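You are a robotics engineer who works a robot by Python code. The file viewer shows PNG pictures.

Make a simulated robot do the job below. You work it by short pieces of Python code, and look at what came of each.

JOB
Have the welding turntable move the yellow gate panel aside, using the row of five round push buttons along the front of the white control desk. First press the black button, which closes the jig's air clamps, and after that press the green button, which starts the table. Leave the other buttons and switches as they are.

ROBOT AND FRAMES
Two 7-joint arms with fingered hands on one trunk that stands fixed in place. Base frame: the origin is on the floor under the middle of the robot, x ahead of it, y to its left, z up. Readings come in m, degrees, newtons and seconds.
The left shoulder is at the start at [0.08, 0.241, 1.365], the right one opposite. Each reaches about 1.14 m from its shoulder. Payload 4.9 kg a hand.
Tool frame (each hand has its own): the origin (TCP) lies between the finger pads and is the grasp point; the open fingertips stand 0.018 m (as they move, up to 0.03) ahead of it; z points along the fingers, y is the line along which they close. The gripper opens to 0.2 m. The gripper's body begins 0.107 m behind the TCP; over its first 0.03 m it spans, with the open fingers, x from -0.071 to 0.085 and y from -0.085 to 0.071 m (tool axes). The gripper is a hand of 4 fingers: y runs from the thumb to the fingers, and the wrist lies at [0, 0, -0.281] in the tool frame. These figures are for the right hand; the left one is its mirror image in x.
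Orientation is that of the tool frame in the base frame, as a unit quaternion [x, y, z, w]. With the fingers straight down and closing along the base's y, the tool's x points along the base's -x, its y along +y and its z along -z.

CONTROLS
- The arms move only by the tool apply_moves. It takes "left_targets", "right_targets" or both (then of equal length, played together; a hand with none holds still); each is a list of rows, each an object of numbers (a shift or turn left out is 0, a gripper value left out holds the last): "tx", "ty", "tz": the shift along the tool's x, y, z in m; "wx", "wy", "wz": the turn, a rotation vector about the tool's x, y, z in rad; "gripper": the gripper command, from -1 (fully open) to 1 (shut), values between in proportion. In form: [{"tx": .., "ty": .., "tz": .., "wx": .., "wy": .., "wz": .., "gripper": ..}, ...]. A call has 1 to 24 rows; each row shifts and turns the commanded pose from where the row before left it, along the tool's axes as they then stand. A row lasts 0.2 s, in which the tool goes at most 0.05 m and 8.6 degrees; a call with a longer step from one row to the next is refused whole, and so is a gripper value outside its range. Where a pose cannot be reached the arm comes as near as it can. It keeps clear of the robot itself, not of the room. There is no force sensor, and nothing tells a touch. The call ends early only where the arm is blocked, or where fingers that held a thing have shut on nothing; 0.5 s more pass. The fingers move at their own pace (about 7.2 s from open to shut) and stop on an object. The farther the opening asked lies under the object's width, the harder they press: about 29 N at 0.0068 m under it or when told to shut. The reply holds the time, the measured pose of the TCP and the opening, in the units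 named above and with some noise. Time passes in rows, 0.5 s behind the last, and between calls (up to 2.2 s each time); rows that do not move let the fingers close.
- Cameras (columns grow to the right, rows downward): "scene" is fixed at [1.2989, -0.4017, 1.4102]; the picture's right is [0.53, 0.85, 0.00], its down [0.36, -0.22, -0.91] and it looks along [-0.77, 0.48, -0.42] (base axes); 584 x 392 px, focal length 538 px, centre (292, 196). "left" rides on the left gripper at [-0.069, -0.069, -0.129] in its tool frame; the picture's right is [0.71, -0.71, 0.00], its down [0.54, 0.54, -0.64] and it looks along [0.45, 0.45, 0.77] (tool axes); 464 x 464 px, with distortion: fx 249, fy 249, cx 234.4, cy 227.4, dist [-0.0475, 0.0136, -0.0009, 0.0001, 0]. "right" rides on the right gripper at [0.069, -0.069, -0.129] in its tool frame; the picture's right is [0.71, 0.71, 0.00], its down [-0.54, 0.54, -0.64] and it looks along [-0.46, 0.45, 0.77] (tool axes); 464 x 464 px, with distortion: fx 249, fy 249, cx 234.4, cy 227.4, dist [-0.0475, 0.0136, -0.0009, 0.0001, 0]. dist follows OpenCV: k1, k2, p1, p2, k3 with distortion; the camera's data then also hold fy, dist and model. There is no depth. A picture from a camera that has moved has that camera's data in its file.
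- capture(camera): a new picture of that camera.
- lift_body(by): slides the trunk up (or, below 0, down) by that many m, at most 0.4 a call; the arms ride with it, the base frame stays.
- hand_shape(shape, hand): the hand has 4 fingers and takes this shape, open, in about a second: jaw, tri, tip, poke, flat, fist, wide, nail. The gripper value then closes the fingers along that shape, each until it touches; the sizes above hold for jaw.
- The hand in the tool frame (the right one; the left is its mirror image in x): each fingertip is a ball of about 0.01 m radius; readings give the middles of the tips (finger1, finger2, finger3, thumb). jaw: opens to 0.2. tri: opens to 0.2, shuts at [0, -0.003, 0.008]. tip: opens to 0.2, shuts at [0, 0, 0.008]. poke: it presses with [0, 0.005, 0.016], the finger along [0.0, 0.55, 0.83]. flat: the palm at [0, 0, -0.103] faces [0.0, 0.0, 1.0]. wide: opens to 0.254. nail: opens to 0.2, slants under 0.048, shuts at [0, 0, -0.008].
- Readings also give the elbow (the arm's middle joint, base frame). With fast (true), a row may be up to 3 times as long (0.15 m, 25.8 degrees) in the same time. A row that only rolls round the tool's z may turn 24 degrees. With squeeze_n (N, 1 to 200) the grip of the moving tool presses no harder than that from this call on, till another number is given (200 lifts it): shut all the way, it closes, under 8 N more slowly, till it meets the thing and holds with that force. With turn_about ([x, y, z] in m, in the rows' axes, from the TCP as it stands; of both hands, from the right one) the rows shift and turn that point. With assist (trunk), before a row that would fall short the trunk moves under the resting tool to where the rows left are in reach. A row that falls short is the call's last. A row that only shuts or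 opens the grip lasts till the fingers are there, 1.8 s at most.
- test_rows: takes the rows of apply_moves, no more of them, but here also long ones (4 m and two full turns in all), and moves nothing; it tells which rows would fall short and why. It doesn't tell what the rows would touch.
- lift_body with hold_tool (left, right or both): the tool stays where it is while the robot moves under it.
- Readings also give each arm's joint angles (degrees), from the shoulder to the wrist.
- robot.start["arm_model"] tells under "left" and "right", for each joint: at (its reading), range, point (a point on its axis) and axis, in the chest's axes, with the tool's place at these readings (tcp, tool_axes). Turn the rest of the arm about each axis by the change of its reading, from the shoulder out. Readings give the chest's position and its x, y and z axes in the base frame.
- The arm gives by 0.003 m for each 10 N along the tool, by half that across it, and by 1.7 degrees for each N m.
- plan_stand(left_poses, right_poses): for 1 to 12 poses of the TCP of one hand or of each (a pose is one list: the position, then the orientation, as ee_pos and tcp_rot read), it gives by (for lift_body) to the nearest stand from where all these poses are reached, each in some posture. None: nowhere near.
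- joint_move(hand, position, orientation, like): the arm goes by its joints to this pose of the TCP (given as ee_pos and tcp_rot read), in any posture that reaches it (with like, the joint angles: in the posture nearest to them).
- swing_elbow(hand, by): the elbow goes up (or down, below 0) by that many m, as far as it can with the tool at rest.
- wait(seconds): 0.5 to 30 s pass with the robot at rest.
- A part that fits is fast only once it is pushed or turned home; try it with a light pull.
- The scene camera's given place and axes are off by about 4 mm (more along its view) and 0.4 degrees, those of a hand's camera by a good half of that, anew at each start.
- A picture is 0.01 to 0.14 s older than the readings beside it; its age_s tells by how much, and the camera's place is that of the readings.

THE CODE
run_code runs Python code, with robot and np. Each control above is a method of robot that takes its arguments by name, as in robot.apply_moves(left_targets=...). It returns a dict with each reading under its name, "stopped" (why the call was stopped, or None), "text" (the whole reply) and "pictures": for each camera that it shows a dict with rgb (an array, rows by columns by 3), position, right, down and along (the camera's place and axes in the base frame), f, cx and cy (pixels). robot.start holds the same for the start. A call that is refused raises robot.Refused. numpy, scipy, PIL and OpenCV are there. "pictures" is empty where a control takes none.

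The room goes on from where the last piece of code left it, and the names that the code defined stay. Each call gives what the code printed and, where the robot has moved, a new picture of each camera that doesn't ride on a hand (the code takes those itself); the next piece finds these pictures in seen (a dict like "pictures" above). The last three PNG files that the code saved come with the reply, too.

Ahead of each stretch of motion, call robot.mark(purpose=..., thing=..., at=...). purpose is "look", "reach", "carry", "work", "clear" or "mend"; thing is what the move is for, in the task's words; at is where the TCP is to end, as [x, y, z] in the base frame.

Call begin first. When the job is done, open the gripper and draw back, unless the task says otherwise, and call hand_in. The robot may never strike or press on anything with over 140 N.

Request:
begin()

```text
The code runs in /workdir/runs/start0.
time: 0.0
left_ee_pos: [0.7524, 0.3069, 1.2143]
left_tcp_rot: [0.001, 1.0, 0.0, 0.0]
left_opening: 0.1999
left_shape: jaw
left_fingertips: [[-0.1099, -0.0006, 0.0083], [-0.0007, 0.1106, 0.0079], [0.111, 0.0009, 0.0087], [-0.0001, -0.1099, 0.0077]]
left_joint angles: [42.9, 82.7, -63.7, 87.1, 80.3, -115.5, 130.3]
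left_elbow: [0.433, 0.5174, 1.3273]
right_ee_pos: [0.7562, -0.2976, 1.2208]
right_tcp_rot: [0.0, 1.0, 0.0, 0.0]
right_opening: 0.1997
right_shape: jaw
right_fingertips: [[0.1089, 0.0001, 0.008], [0.0007, 0.1084, 0.0083], [-0.1093, 0.0008, 0.0077], [0.0005, -0.1101, 0.0078]]
right_joint angles: [41.7, 83.5, -63.6, 86.0, 80.6, -115.5, -49.5]
right_elbow: [0.4387, -0.5123, 1.3345]
trunk travel left (down, up): [-0.383, 0.457]
chest position: [0.0085, 0.0, 1.3655]
chest axes: [[1.0, -0.0002, -0.0055], [0.0002, 1.0, 0.0], [0.0055, 0.0, 1.0]]
at 0 s; pictures: scene
```

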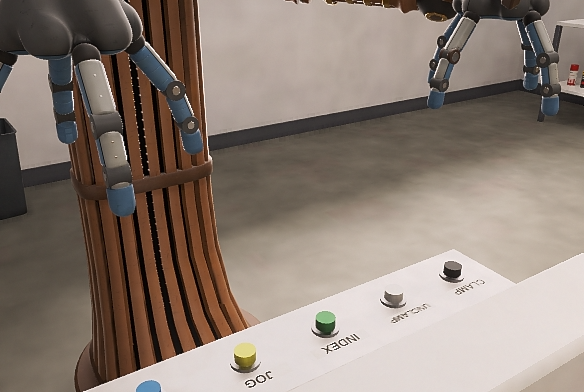

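```python
from PIL import Image
import json
print(robot.start.keys())
print(json.dumps(robot.start['arm_model'])[:3000])
P={}
for c in ['scene','left','right']:
    r=robot.capture(camera=c)
    p=r['pictures'][c]; P[c]=p
    print(c,{k:v for k,v in p.items() if k!='rgb'})
    im=Image.fromarray(p['rgb']); im=im.resize((im.width*2,im.height*2),Image.LANCZOS); im.save(f'{c}.png')
```

```text
dict_keys(['stopped', 'text', 'time', 'left_ee_pos', 'left_tcp_rot', 'left_opening', 'left_shape', 'left_fingertips', 'left_joint angles', 'left_elbow', 'right_ee_pos', 'right_tcp_rot', 'right_opening', 'right_shape', 'right_fingertips', 'right_joint angles', 'right_elbow', 'trunk travel left (down, up)', 'chest position', 'chest axes', 'pictures', 'arm_model'])
{"left": {"at": [42.93, 82.73, -63.7, 87.13, 80.35, -115.47, 130.27], "range": [[-107.0, 107.0], [-66.0, 124.0], [-147.0, 147.0], [2.0, 147.0], [-164.0, 164.0], [-115.0, 115.0], [-172.0, 172.0]], "point": [[0.0718, 0.2409, 0.1109], [0.0724, 0.2409, 0.0006], [0.17, 0.3315, -0.0159], [0.4244, 0.5175, -0.0359], [0.5436, 0.4696, 0.0158], [0.7358, 0.3058, 0.1383], [0.7365, 0.3058, 0.0683]], "axis": [[-0.0055, 0.0, 1.0], [0.6812, -0.7321, 0.0038], [-0.7269, -0.6757, 0.1225], [0.2237, -0.4016, -0.888], [-0.6848, 0.5836, -0.4365], [-0.6462, -0.7631, -0.0065], [-0.0096, -0.0003, 1.0]], "slides": [false, false, false, false, false, false, false], "tcp": [0.7385, 0.3059, -0.1424], "tool_axes": [[-1.0, -0.0002, -0.0096], [-0.0002, 1.0, 0.0003], [0.0096, 0.0003, -1.0]]}, "right": {"at": [41.75, 83.46, -63.58, 85.99, 80.57, -115.48, -49.46], "range": [[-107.0, 107.0], [-66.0, 124.0], [-147.0, 147.0], [2.0, 147.0], [-164.0, 164.0], [-115.0, 115.0], [-172.0, 172.0]], "point": [[0.0718, -0.241, 0.1109], [0.0724, -0.241, 0.0006], [0.172, -0.3297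, -0.0142], [0.4303, -0.5106, -0.0301], [0.5492, -0.4622, 0.0218], [0.7406, -0.2976, 0.1444], [0.7413, -0.2976, 0.0744]], "axis": [[0.0055, 0.0, -1.0], [-0.6659, -0.7461, -0.0037], [0.7418, -0.6615, -0.1098], [-0.2251, -0.3999, 0.8885], [0.6819, 0.5866, 0.4368], [0.6496, -0.7602, 0.0068], [0.0101, -0.0003, -0.9999]], "slides": [false, false, false, false, false, false, false], "tcp": [0.7435, -0.2976, -0.1363], "tool_axes": [[-0.9999, 0.0004, -0.0101], [0.0004, 1.0, -0.0003], [0.0101, -0.0003, -0.9999]]}}
scene {'position': array([ 1.2989, -0.4017,  1.4102]), 'right': array([0.5308, 0.8475, 0.    ]), 'down': array([ 0.356 , -0.223 , -0.9075]), 'along': array([-0.7691,  0.4817, -0.42  ]), 'f': 538.5, 'cx': 292.0, 'cy': 196.0, 'age_s': 0.018}
left {'position': array([0.8211, 0.237 , 1.3448]), 'right': array([-0.7075, -0.7067,  0.0011]), 'down': array([-0.5402,  0.5419,  0.6439]), 'along': array([-0.4556,  0.455 , -0.7651]), 'f': 249.0, 'cx': 234.4, 'cy': 227.4, 'fy': 249.0, 'dist': array([-0.0475,  0.0136, -0.0009,  0.0001,  0.    ]), 'model': 'radial', 'age_s': 0.022}
right {'position': array([ 0.6875, -0.3675,  1.3513]), 'right': array([-7.067e-01,  7.075e-01,  6.000e-04]), 'down': array([0.5425, 0.5413, 0.6425]), 'along': array([ 0.4542,  0.4544, -0.7663]), 'f': 249.0, 'cx': 234.4, 'cy': 227.4, 'fy': 249.0, 'dist': array([-0.0475,  0.0136, -0.0009,  0.0001,  0.    ]), 'model': 'radial', 'age_s': 0.028}
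at 0 s; pictures: scene.png, left.png, right.png
```

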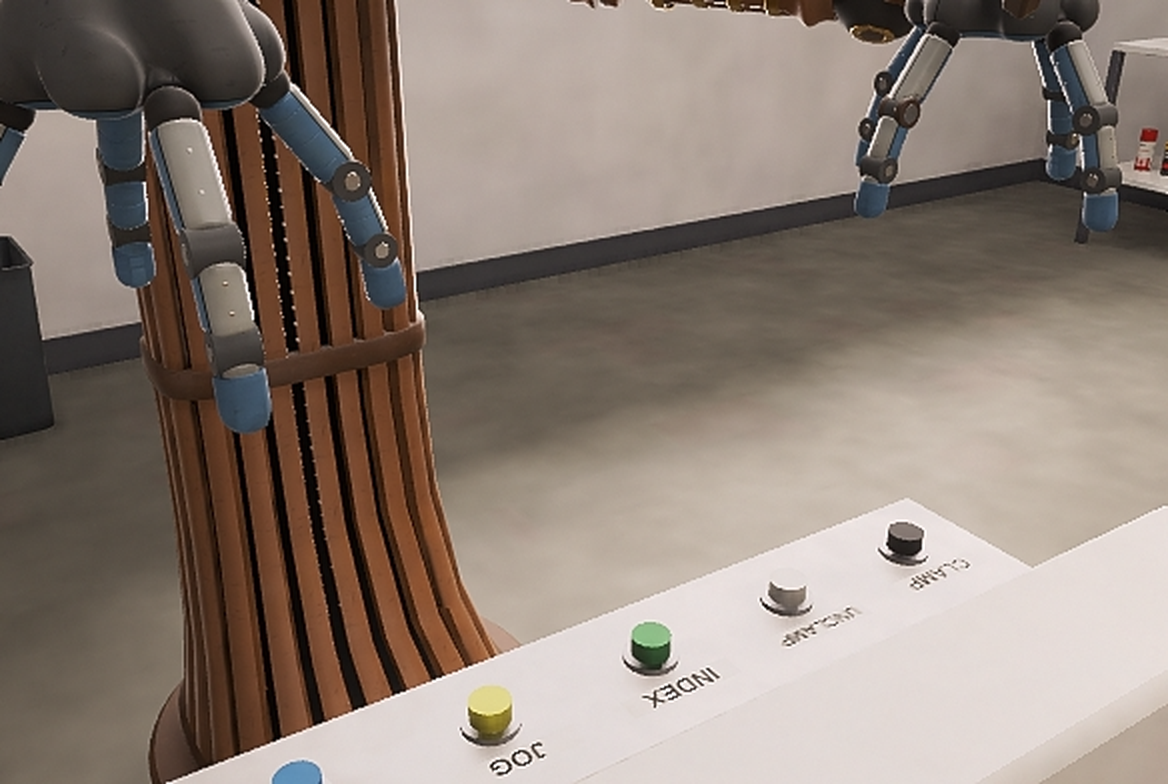

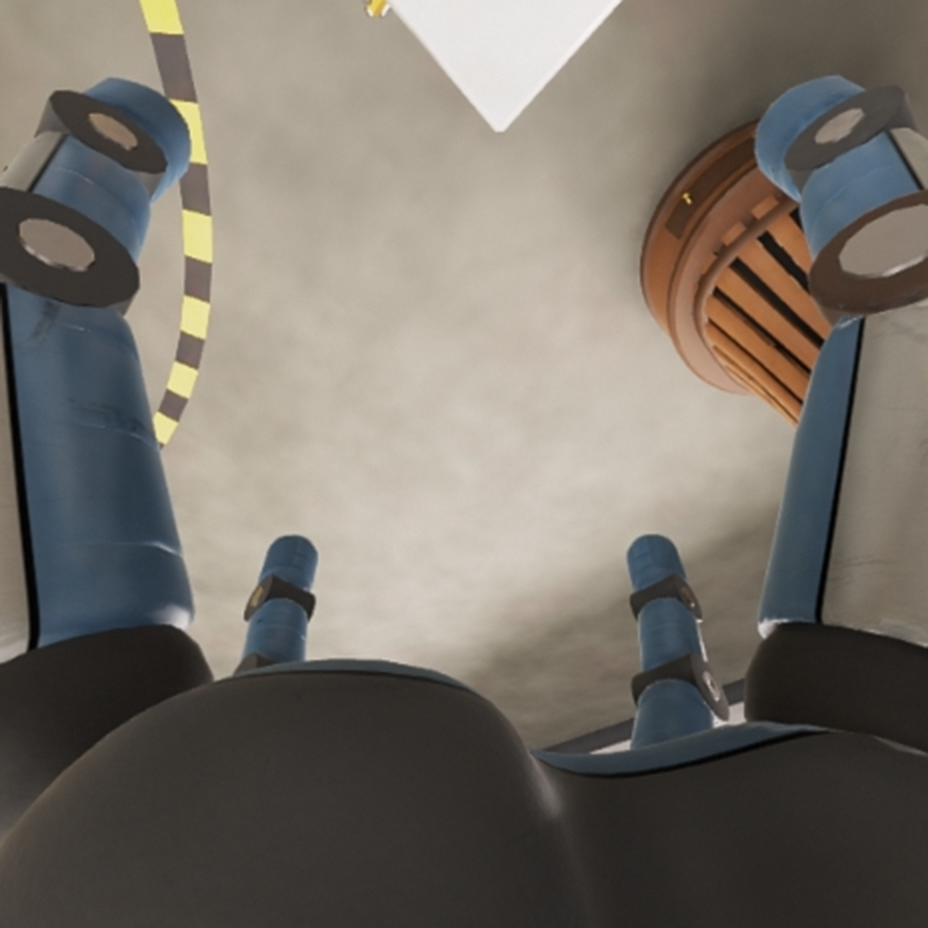

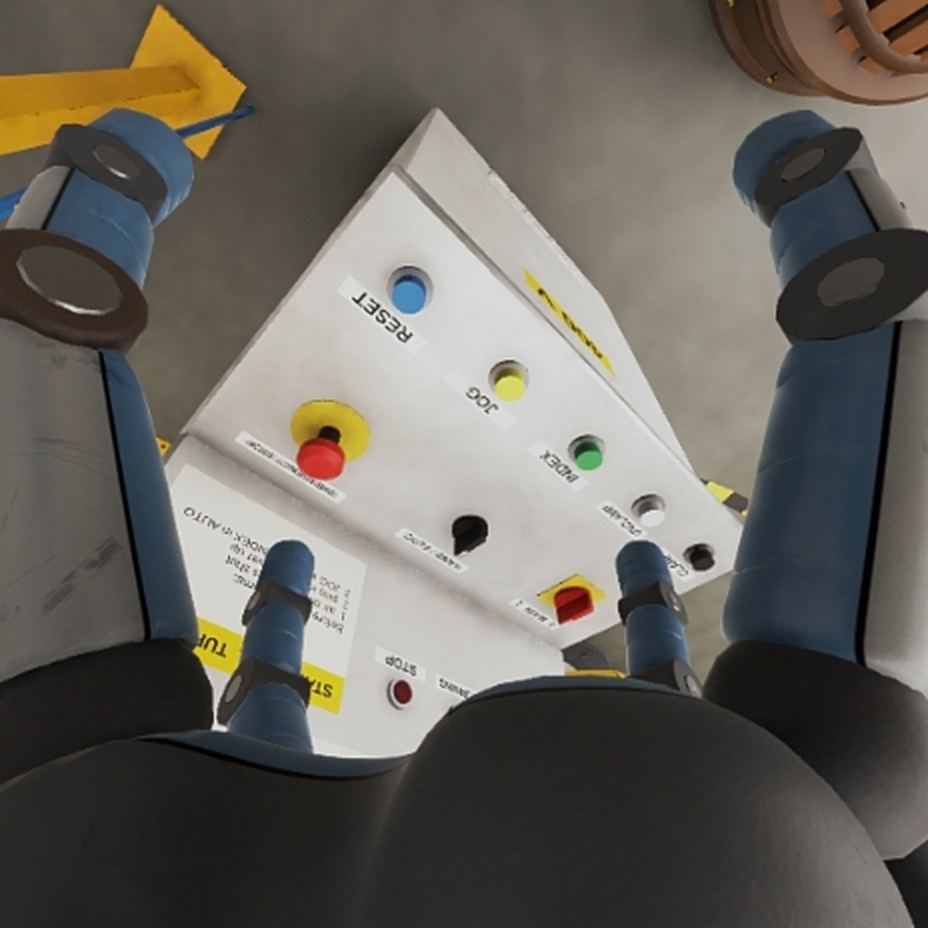

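```python
import cv2
def crop(p,box,s,name,rot=0):
    im=Image.fromarray(p['rgb']).crop(box); im=im.resize((im.width*s,im.height*s),Image.BICUBIC)
    if rot: im=im.rotate(rot,expand=True,resample=Image.BICUBIC)
    im.save(name)
crop(P['scene'],(300,240,490,350),6,'a.png')
crop(P['right'],(235,165,385,315),7,'b.png')
crop(P['right'],(60,130,330,390),4,'c.png',rot=170)
```

```text
at 0 s; pictures: a.png, b.png, c.png
```

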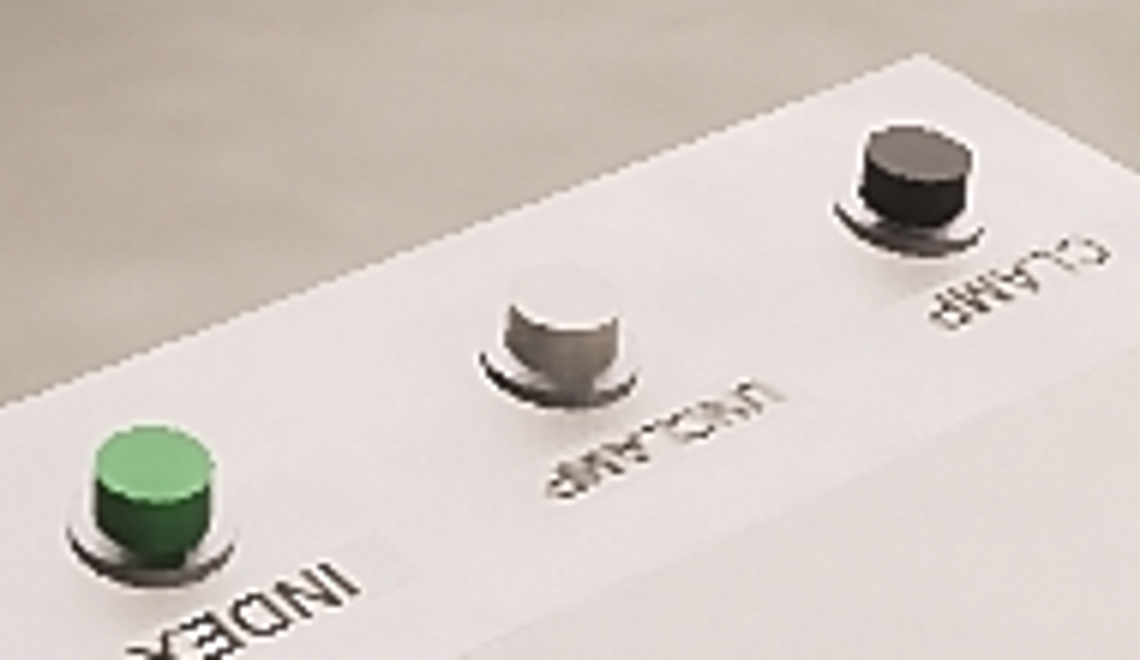

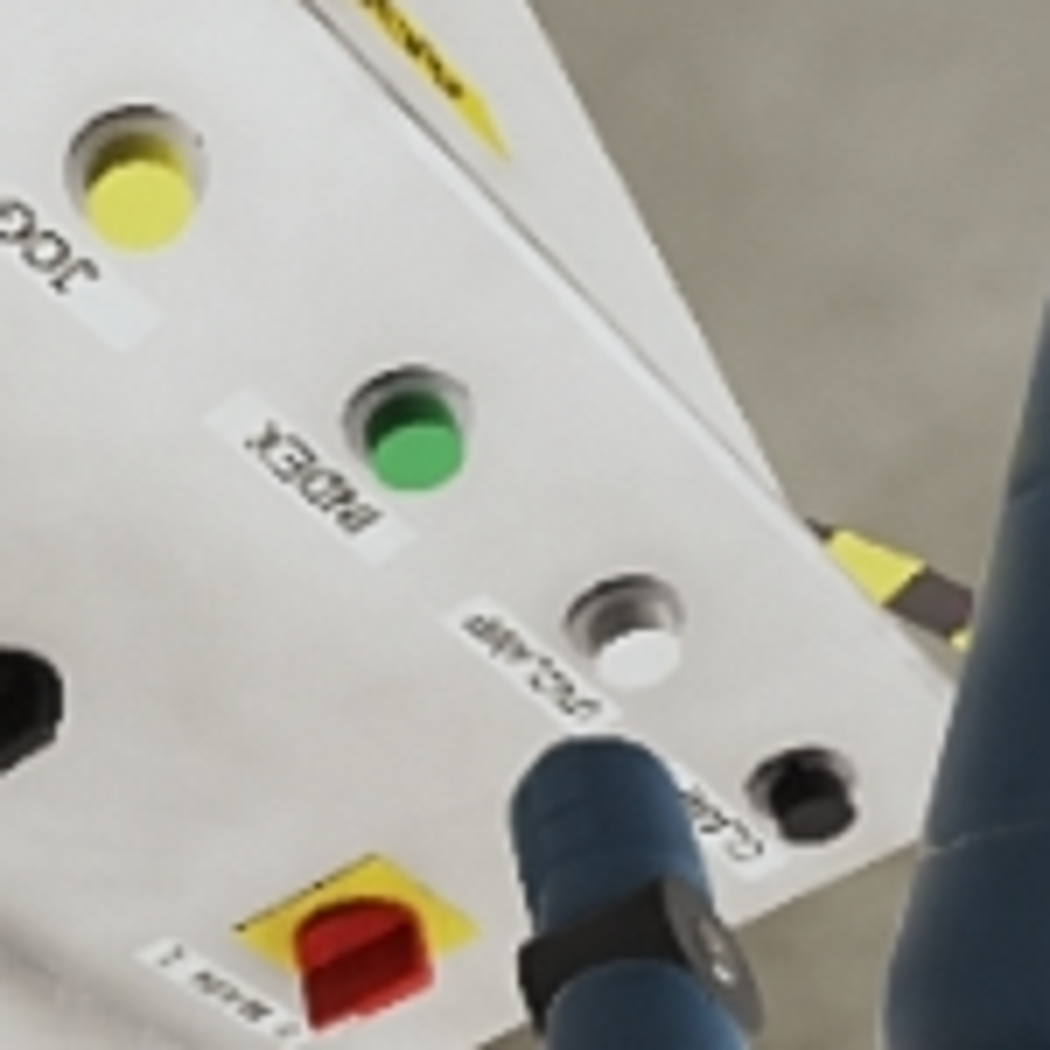

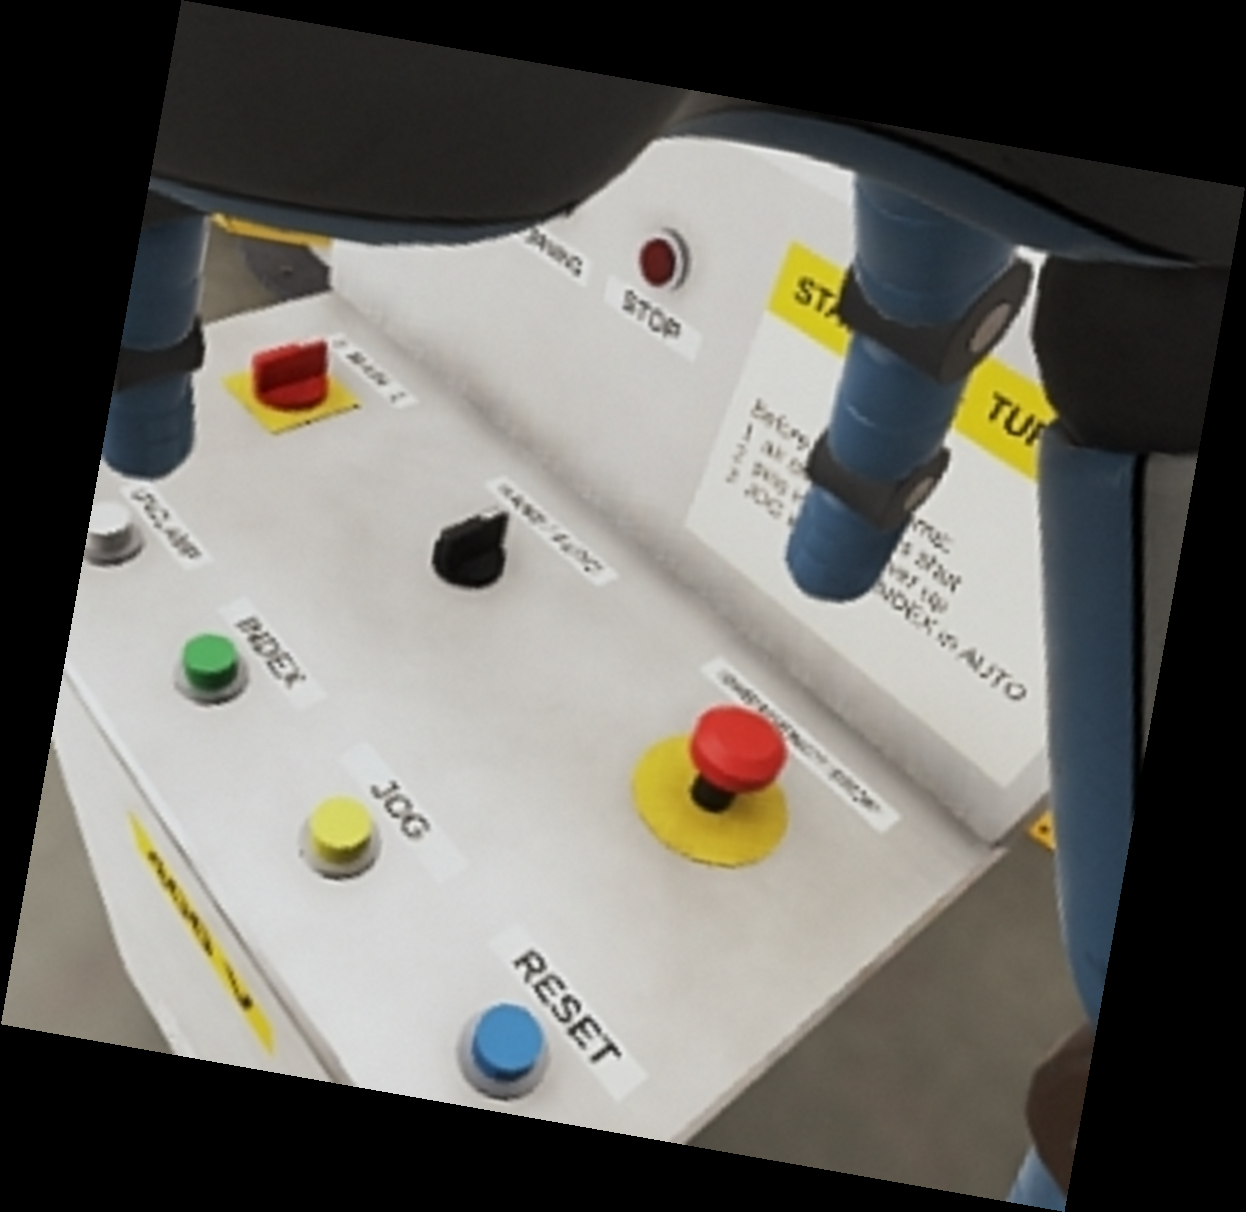

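```python
from scipy.spatial.transform import Rotation as R
def ray(p,u,v):
    if 'dist' in p:
        K=np.array([[p['f'],0,p['cx']],[0,p.get('fy',p['f']),p['cy']],[0,0,1]])
        x,y=cv2.undistortPoints(np.array([[[u,v]]],float),K,np.array(p['dist'],float))[0,0]
    else:
        x,y=(u-p['cx'])/p['f'],(v-p['cy'])/p['f']
    d=x*np.array(p['right'])+y*np.array(p['down'])+np.array(p['along'])
    return np.array(p['position']),d/np.linalg.norm(d)
def proj(p,X):
    d=np.array(X)-p['position']; c=np.array([d@p['right'],d@p['down'],d@p['along']])
    K=np.array([[p['f'],0,p['cx']],[0,p.get('fy',p['f']),p['cy']],[0,0,1]])
    return cv2.projectPoints(c[None],np.zeros(3),np.zeros(3),K,np.array(p.get('dist',np.zeros(5)),float))[0].ravel()
def tri(rs):
    A=sum(np.eye(3)-np.outer(d,d) for o,d in rs); b=sum((np.eye(3)-np.outer(d,d))@o for o,d in rs)
    X=np.linalg.solve(A,b)
    return X,[float(np.linalg.norm(np.cross(X-o,d))) for o,d in rs]
S=lambda x,y:(300+x/6,240+y/6)
Rr=lambda x,y:(235+x/7,165+y/7)
pts={'green':(S(154,463),Rr(416,455)),'black':(S(917,153),Rr(818,817)),'white':(S(565,297),Rr(636,659)),'yellow':((245,349.7),Rr(139,205)),'blue':((148.5,389),(204,148.5)),
 'green ring':(S(151,533),Rr(407,420)),'black ring':(S(909,213),Rr(803,790))}
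for off in (0,-0.5):
  for k,(a,b) in pts.items():
    X,e=tri([ray(P['scene'],a[0]+off,a[1]+off),ray(P['right'],b[0]+off,b[1]+off)]); print(k,X.round(4),np.round(e,4))
X,e=tri([ray(P['scene'],*S(921,53)),ray(P['left'],250,66)]); print('corner',X,e)
```

```text
green [ 0.8324 -0.0543  0.9686] [0.0037 0.0037]
black [0.8315 0.1846 0.9689] [0.0038 0.0038]
white [0.833  0.0646 0.9699] [0.0042 0.0042]
yellow [ 0.8325 -0.1736  0.9683] [0.0037 0.0037]
blue [ 0.8328 -0.2937  0.9672] [0.0034 0.0034]
green ring [ 0.8328 -0.0538  0.9506] [0.0048 0.0048]
black ring [0.833  0.1843 0.954 ] [0.006 0.006]
green [ 0.8323 -0.0556  0.9692] [0.003 0.003]
black [0.8315 0.1829 0.9694] [0.0029 0.0029]
white [0.8329 0.0631 0.9704] [0.0033 0.0033]
yellow [ 0.8323 -0.1747  0.9689] [0.0031 0.0031]
blue [ 0.8326 -0.2945  0.9678] [0.0029 0.0029]
green ring [ 0.8326 -0.0552  0.9512] [0.0041 0.0041]
black ring [0.8329 0.1825 0.9544] [0.005 0.005]
corner [0.77155072 0.25440572 0.94271328] [0.0007937477110585034, 0.0007937477110584727]
at 0 s; pictures: none, as the robot has not moved
```

```python
def onz(p,u,v,z):
    o,d=ray(p,u,v); return o+d*(z-o[2])/d[2]
def onx(p,u,v,x):
    o,d=ray(p,u,v); return o+d*(x-o[0])/d[0]
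print('desk back',onz(P['right'],93,215,0.947),onz(P['right'],281,323,0.947),'front corner',onz(P['right'],197,82,0.947))
xb=onz(P['right'],93,215,0.947)[0]
print('stop lamp',onx(P['right'],200,346,xb))
print('estop',onz(P['right'],165,215,0.947),'sel',onz(P['right'],235,265,0.955),'main',onz(P['right'],286,298,0.95))
fl=np.array([onz(P['left'],u/2,v/2,0) for u,v in [(160,10),(178,80),(195,180),(198,240),(195,320),(182,380),(163,430)]]+[onz(P['right'],358,246,0)])
print(fl.round(2))
A=np.c_[2*fl[:,:2],np.ones(len(fl))]; s=np.linalg.lstsq(A,(fl[:,:2]**2).sum(1),rcond=None)[0]; print('circle',s[:2],np.sqrt(s[2]+s[0]**2+s[1]**2))
BL=np.array([0.832,0.183,0.969]); GR=np.array([0.832,-0.055,0.969])
robot.mark(purpose='reach',thing='black button',at=[0.832,0.183,1.03])
r=robot.hand_shape(shape='poke',hand='left'); print(r['text'])
r=robot.capture(camera='left'); L1=r['pictures']['left']; crop(L1,(0,0,464,464),2,'left.png'); print(r['left_fingertips'])
```

```text
desk back [ 1.10963449 -0.35760382  0.947     ] [1.1026431  0.25620815 0.947     ] front corner [ 0.77230874 -0.35838919  0.947     ]
stop lamp [ 1.10963449 -0.0480445   1.11477066]
estop [ 1.00385254 -0.25132852  0.947     ] sel [ 1.00408453 -0.04888544  0.955     ] main [1.00540555 0.15334951 0.95      ]
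[[1.32 0.64 0.  ]
 [1.24 0.73 0.  ]
 [1.12 0.89 0.  ]
 [1.04 1.02 0.  ]
 [0.95 1.24 0.  ]
 [0.88 1.46 0.  ]
 [0.84 1.7  0.  ]
 [0.95 1.23 0.  ]]
circle [2.62218977 1.84921887] 1.7828417629824747
time: 1.6
left_ee_pos: [0.7525, 0.3068, 1.2145]
left_tcp_rot: [0.001, 1.0, 0.0, 0.0]
left_opening: 0.0
left_shape: poke
left_fingertips: [[-0.0312, -0.0005, -0.0371], [0.0, 0.0329, -0.0336], [0.0333, 0.0, -0.0372], [0.0006, 0.0056, 0.0048]]
left_joint angles: [42.9, 82.8, -63.7, 87.1, 80.4, -115.5, 130.3]
left_elbow: [0.433, 0.5174, 1.3273]
right_ee_pos: [0.7564, -0.2978, 1.221]
right_tcp_rot: [0.0, 1.0, 0.0, 0.0]
right_opening: 0.1997
right_shape: jaw
right_fingertips: [[0.1089, 0.0001, 0.008], [0.0007, 0.1084, 0.0083], [-0.1093, 0.0008, 0.0077], [0.0005, -0.1101, 0.0078]]
right_joint angles: [41.7, 83.5, -63.6, 85.9, 80.6, -115.5, -49.5]
right_elbow: [0.4376, -0.51, 1.3324]
trunk travel left (down, up): [-0.383, 0.457]
chest position: [0.0086, 0.0, 1.3655]
chest axes: [[1.0, 0.0, -0.0055], [0.0, 1.0, 0.0], [0.0055, 0.0, 1.0]]
Traceback (most recent call last):
  File "code4", line 16, in <module>
    r=robot.capture(camera='left'); L1=r['pictures']['left']; crop(L1,(0,0,464,464),2,'left.png'); print(r['left_fingertips'])
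                                                                                                         ~^^^^^^^^^^^^^^^^^^^
KeyError: 'left_fingertips'
at 2 s; pictures: scene, left.png
```

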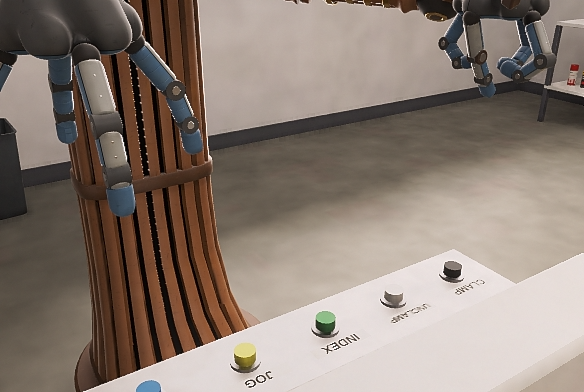

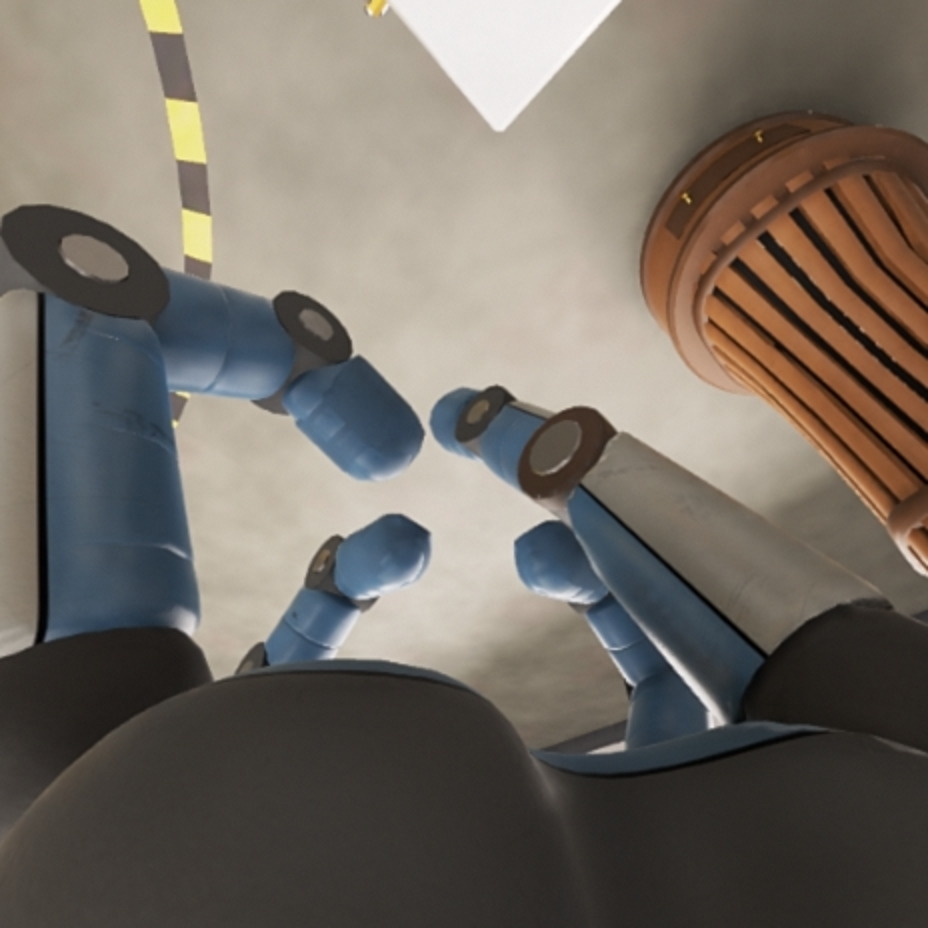

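```python
def rows_through(p0,R0,poses):
    rows=[];p=np.array(p0,float);Rc=R0
    for q,Rq in poses:
        t=Rc.inv().apply(np.array(q)-p); w=(Rc.inv()*Rq).as_rotvec()
        rows.append(dict(zip(['tx','ty','tz','wx','wy','wz'],map(float,np.r_[t,w])))); p=np.array(q,float);Rc=Rq
    return rows
def line(p0,R0,p1,R1,n,ease=True):
    w=(R1*R0.inv()).as_rotvec(); out=[]
    for i in range(1,n+1):
        s=i/n
        if ease: s=0.5*s+0.5*(3*s*s-2*s**3)
        out.append((np.array(p0)+(np.array(p1)-np.array(p0))*s,R.from_rotvec(w*s)*R0))
    return out
pR=np.array([0.7564,-0.2978,1.221]); RR=R.from_quat([0,1,0,0])
az=np.radians(45); ax=np.array([np.sin(az),-np.cos(az),0])
RR1=R.from_rotvec(ax*np.radians(32))*RR; pR1=pR+[-0.01,-0.01,0.13]
print(RR1.apply([0,0,1]))
rows=rows_through(pR,RR,line(pR,RR,pR1,RR1,6))
t=robot.test_rows(right_targets=rows); print(t['text'])
```

```text
[ 0.37470951  0.37470951 -0.8480481 ]
every row is in reach
right fingertips at the last pose, as now bent (base frame): [[0.648, -0.296, 1.304], [0.74, -0.204, 1.385], [0.849, -0.313, 1.385], [0.757, -0.406, 1.303]]
at 2 s; pictures: scene
```

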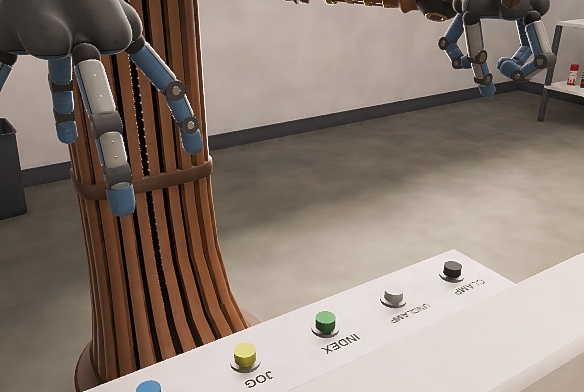

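```python
robot.mark(purpose='look',thing='welding turntable and the lamps of the control desk',at=pR1.tolist())
r=robot.apply_moves(right_targets=rows); print(r['text']); last=r
R2=robot.capture(camera='right')['pictures']['right']; crop(R2,(0,0,464,464),2,'right.png',rot=180)
crop(R2,(130,170,380,380),5,'a.png',rot=180)
```

```text
time: 3.9
left_ee_pos: [0.7523, 0.3066, 1.2146]
left_tcp_rot: [0.001, 1.0, 0.0, 0.0]
left_opening: 0.0
left_shape: poke
left_fingertips: [[-0.0337, 0.0002, -0.0392], [-0.0004, 0.034, -0.0392], [0.0342, 0.0003, -0.0386], [0.0007, -0.0001, 0.0078]]
left_joint angles: [43.0, 83.0, -64.0, 86.9, 80.7, -115.2, 130.2]
left_elbow: [0.4311, 0.5147, 1.3286]
right_ee_pos: [0.7475, -0.3067, 1.3503]
right_tcp_rot: [-0.001, 0.961, 0.195, 0.194]
right_opening: 0.1997
right_shape: jaw
right_fingertips: [[0.1089, 0.0001, 0.008], [0.0007, 0.1084, 0.0083], [-0.1093, 0.0008, 0.0077], [0.0005, -0.1101, 0.0078]]
right_joint angles: [57.1, 85.2, -54.7, 98.9, 92.9, -93.5, -48.9]
right_elbow: [0.3502, -0.6004, 1.3499]
right joints allow a turn about the tool's z of: [220.0, -120.0]
trunk travel left (down, up): [-0.383, 0.457]
chest position: [0.007, -0.0015, 1.3646]
chest axes: [[1.0, -0.0001, -0.0051], [0.0001, 1.0, 0.0004], [0.0051, -0.0004, 1.0]]
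at 4 s; pictures: scene, right.png, a.png
```

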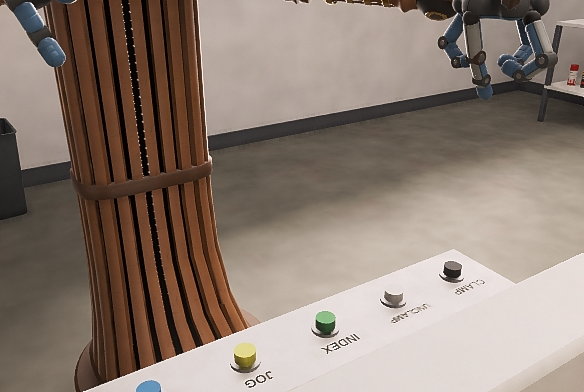

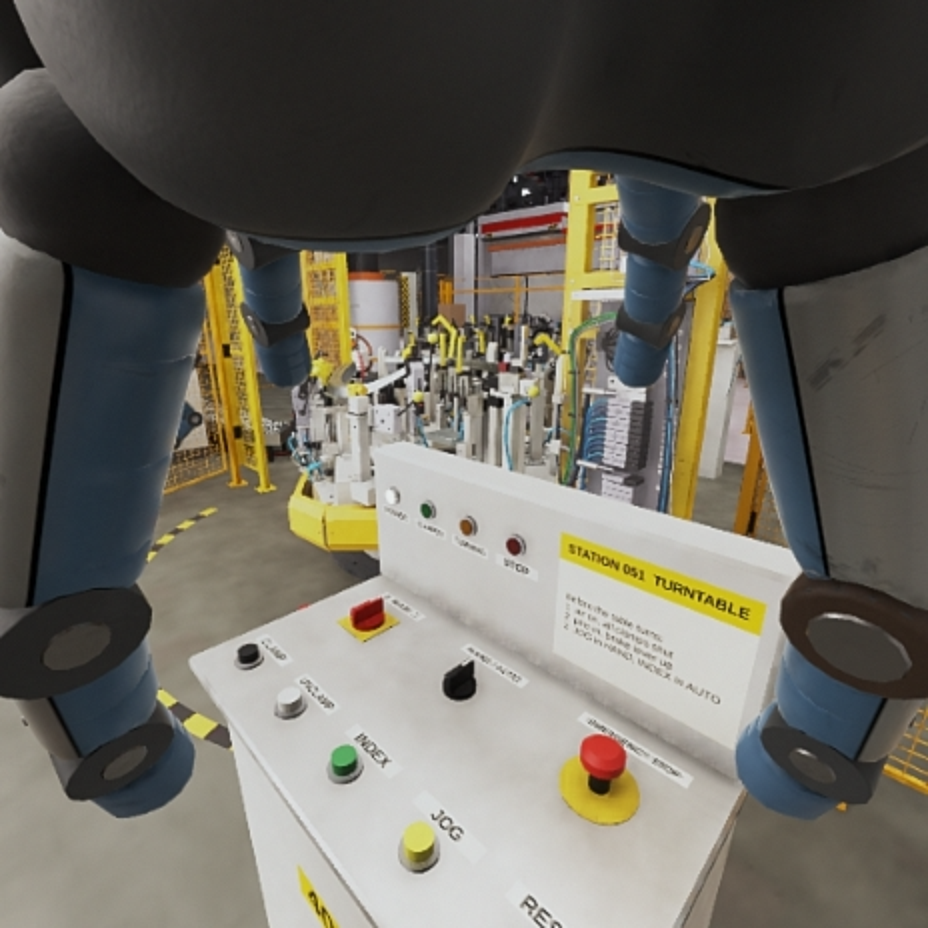

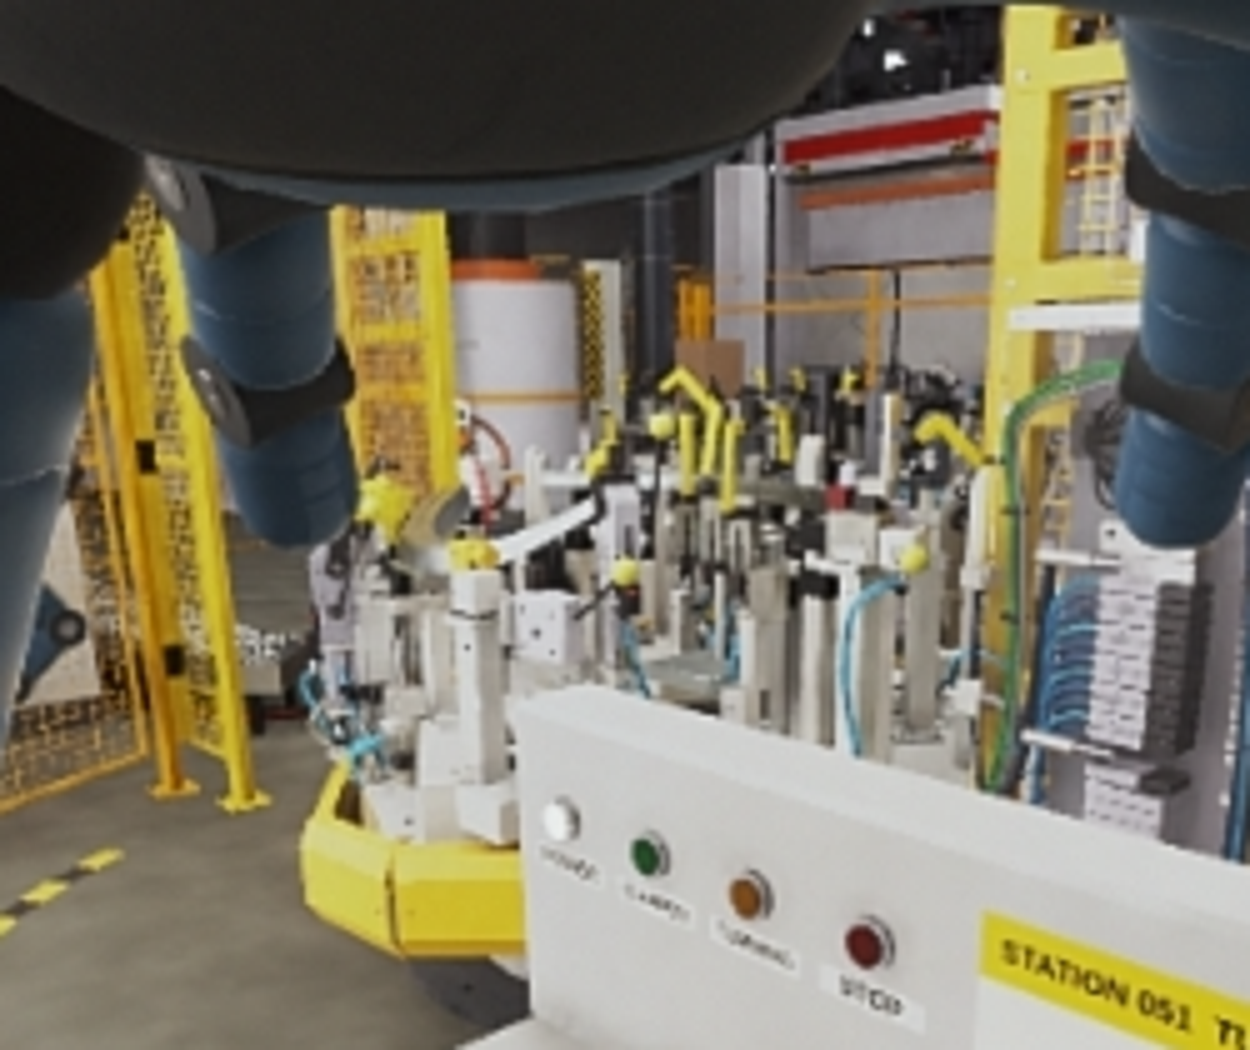

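```python
RL=R.from_quat([0,1,0,0]); pL=np.array([0.7524,0.3068,1.2145])
h=BL+[0,0,0.018+0.025]
def bez(P_,n):
    P_=[np.array(q,float) for q in P_]; from math import comb
    m=len(P_)-1; ts=np.linspace(0,1,400); C=sum(comb(m,k)*((1-ts)**(m-k)*ts**k)[:,None]*P_[k] for k in range(m+1))
    L=np.r_[0,np.cumsum(np.linalg.norm(np.diff(C,axis=0),axis=1))]; out=[]
    for i in range(1,n+1):
        s=i/n; s=0.3*s+0.7*(3*s*s-2*s**3)
        out.append((np.array([np.interp(s*L[-1],L,C[:,j]) for j in range(3)]),RL))
    return out
rows=rows_through(pL,RL,bez([pL,h+[0,0,0.09],h],9))
t=robot.test_rows(left_targets=rows); print(t['text'])
if 'every row is in reach' in t['text']:
    robot.mark(purpose='reach',thing='black button',at=h.tolist())
    r=robot.apply_moves(left_targets=rows); print(r['text']); last=r; pL=h
    C1={c:robot.capture(camera=c)['pictures'][c] for c in ['scene','left','right']}
    crop(C1['left'],(0,0,464,464),2,'left.png'); crop(C1['scene'],(400,200,500,300),9,'a.png'); crop(C1['right'],(260,60,400,200),7,'b.png')
```

```text
every row is in reach
left fingertips at the last pose, as now bent (base frame): [[0.864, 0.182, 1.052], [0.83, 0.216, 1.052], [0.796, 0.182, 1.052], [0.83, 0.182, 1.005]]
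time: 6.7
left_ee_pos: [0.8299, 0.1841, 1.0142]
left_tcp_rot: [0.001, 1.0, 0.001, 0.0]
left_opening: 0.0
left_shape: poke
left_fingertips: [[-0.0341, 0.0001, -0.0378], [-0.0004, 0.034, -0.0392], [0.0342, 0.0003, -0.0386], [0.0007, -0.0001, 0.0078]]
left_joint angles: [29.7, 81.2, -85.9, 71.1, 80.2, -90.8, 131.0]
left_elbow: [0.4858, 0.4243, 1.3004]
right_ee_pos: [0.7475, -0.3069, 1.3506]
right_tcp_rot: [-0.002, 0.961, 0.196, 0.194]
right_opening: 0.1997
right_shape: jaw
right_fingertips: [[0.1089, 0.0001, 0.008], [0.0007, 0.1084, 0.0083], [-0.1093, 0.0008, 0.0077], [0.0005, -0.1101, 0.0078]]
right_joint angles: [57.1, 85.2, -54.7, 99.0, 92.9, -93.5, -48.9]
right_elbow: [0.3516, -0.6005, 1.3502]
left joints allow a turn about the tool's z of: [300.0, -40.0]
trunk travel left (down, up): [-0.383, 0.457]
chest position: [0.0084, -0.0021, 1.3655]
chest axes: [[1.0, 0.0, -0.0055], [0.0, 1.0, 0.0009], [0.0055, -0.0009, 1.0]]
at 7 s; pictures: scene, left.png, a.png, b.png
```

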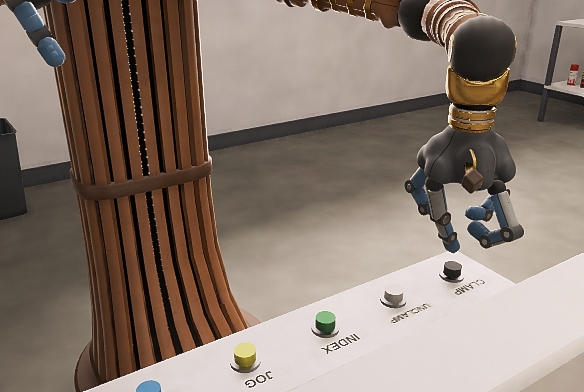

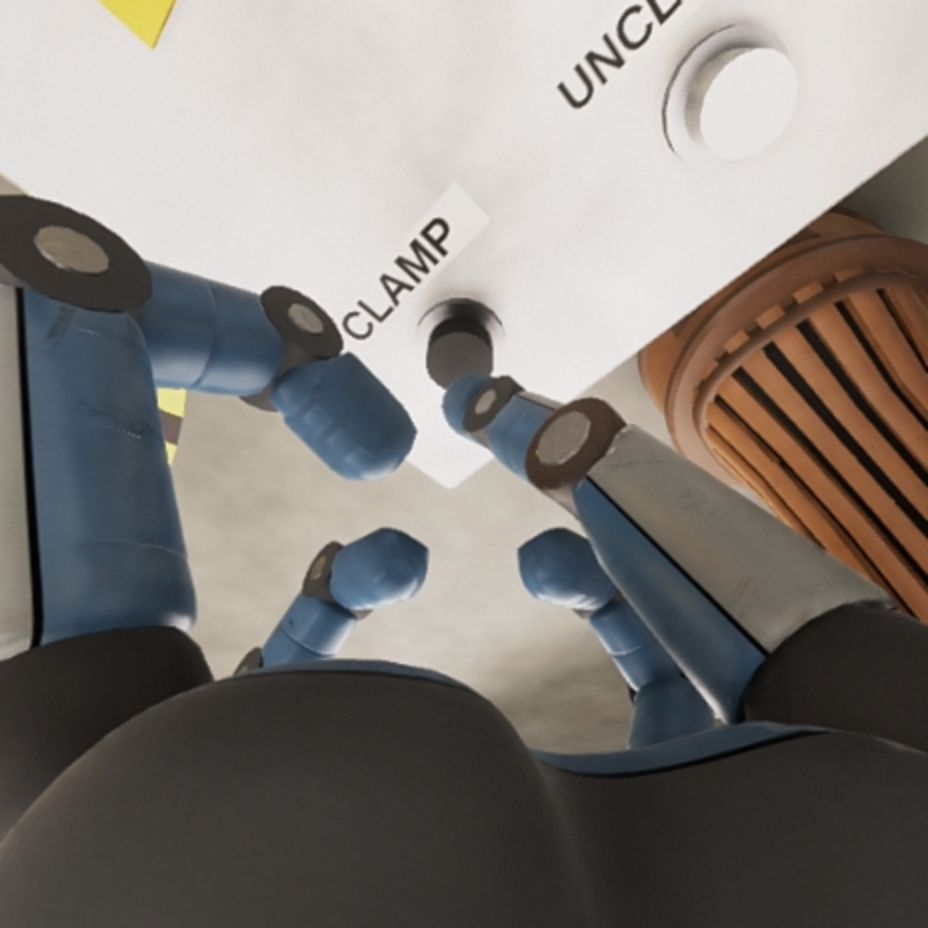

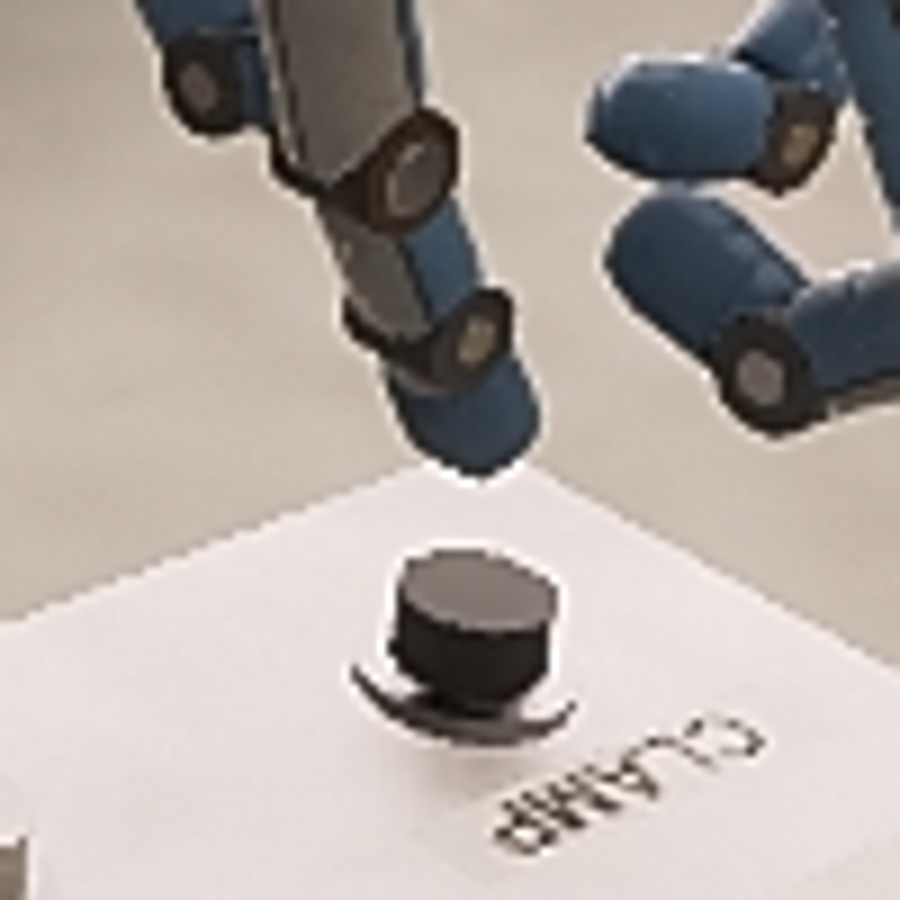

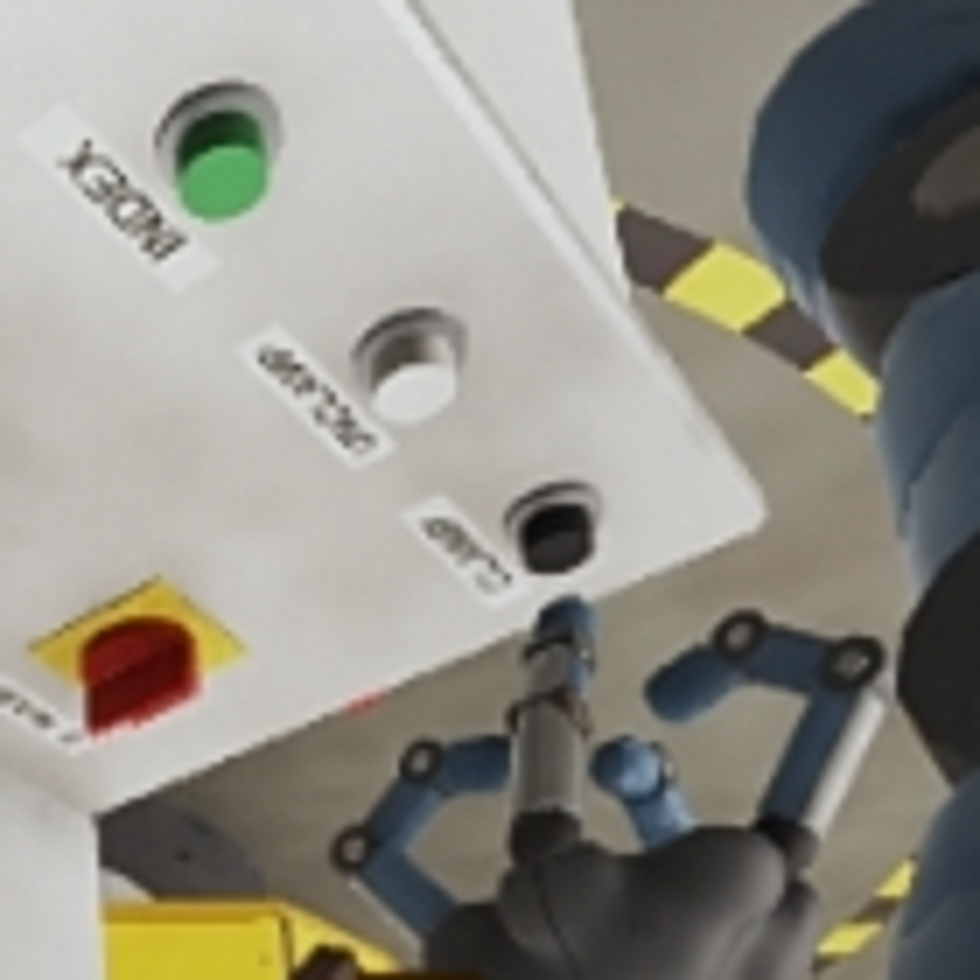

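```python
o=-0.5
rb=[ray(C1['left'],460/2+o,360/2+o),ray(C1['right'],260+553/7+o,60+551/7+o),ray(P['right'],Rr(818,817)[0]+o,Rr(818,817)[1]+o)]
print('black',tri(rb), tri(rb[:2]))
rw=[ray(C1['left'],748/2+o,103/2+o),ray(C1['right'],260+412/7+o,60+393/7+o),ray(P['right'],Rr(636,659)[0]+o,Rr(636,659)[1]+o)]
print('white',tri(rw))
for z in (0.965,0.969,0.973):
    print(z,onz(C1['left'],229.5,179.5,z),onz(C1['left'],373.5,51,z),onz(C1['right'],260+222/7+o,60+182/7+o,z),onz(P['right'],Rr(416,455)[0]+o,Rr(416,455)[1]+o,z))
tip=np.array([0.8299,0.1841,1.0142-0.008])
print('tip in left',proj(C1['left'],tip)*2+1,'scene',(proj(C1['scene'],tip)+.5-[400,200])*9,'right',(proj(C1['right'],tip)+.5-[260,60])*7)
print('BL in scene',(proj(C1['scene'],BL)+.5-[400,200])*9,'right',(proj(C1['right'],BL)+.5-[260,60])*7)
```

```text
black (array([0.83196064, 0.18432587, 0.97054018]), [0.0006916500388887293, 0.0006530053105554907, 0.0012149388849709284]) (array([0.83214773, 0.18431767, 0.96963138]), [0.00011869733313393608, 0.00011869733313402748])
white (array([0.8321663 , 0.064928  , 0.97218335]), [0.001138477960502143, 0.0016409728700275507, 0.0009677175130653012])
0.965 [0.83050124 0.18612684 0.965     ] [0.83048984 0.06239009 0.965     ] [ 0.83285782 -0.04857026  0.965     ] [ 0.83447514 -0.04828196  0.965     ]
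0.969 [0.83201014 0.18448562 0.969     ] [0.83199899 0.06351085 0.969     ] [ 0.83110194 -0.05188208  0.969     ] [ 0.83295326 -0.05158735  0.969     ]
0.973 [0.83351904 0.18284439 0.973     ] [0.83350815 0.0646316  0.973     ] [ 0.82934607 -0.05519391  0.973     ] [ 0.83143139 -0.05489274  0.973     ]
tip in left [463.46332886 417.34860151] scene [508.81642923 380.23981097] right [571.85017031 627.69056085]
BL in scene [485.79696818 577.41415768] right [551.60223589 547.90601183]
at 7 s; pictures: none, as the robot has not moved
```

```python
BL=np.array([0.832,0.1843,0.970]); GR=np.array([0.832,-0.0555,0.970])
p0=np.array(last['left_ee_pos']); R0=R.from_quat(last['left_tcp_rot'])
zs=[1.004,0.994,0.988,0.983,0.980]
poses=[(np.array([BL[0],BL[1]+0.001,z]),RL) for z in zs]
robot.mark(purpose='work',thing='black button',at=poses[-1][0].tolist())
r=robot.apply_moves(left_targets=rows_through(p0,RL,poses)); last=r
print(r['stopped'],r['time'],r['left_ee_pos'],r['left_tcp_rot'],r['left_fingertips'])
C2={c:robot.capture(camera=c)['pictures'][c] for c in ['scene','right']}
crop(C2['scene'],(400,200,500,300),9,'a.png'); crop(C2['right'],(130,170,380,380),5,'b.png',rot=180)
```

```text
None 8.2 [0.8322, 0.1827, 0.9839] [0.001, 1.0, 0.0, 0.0] [[-0.0341, 0.0001, -0.0378], [-0.0004, 0.034, -0.0392], [0.0342, 0.0003, -0.0386], [-0.0001, 0.0007, 0.0068]]
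at 9 s; pictures: scene, a.png, b.png
```

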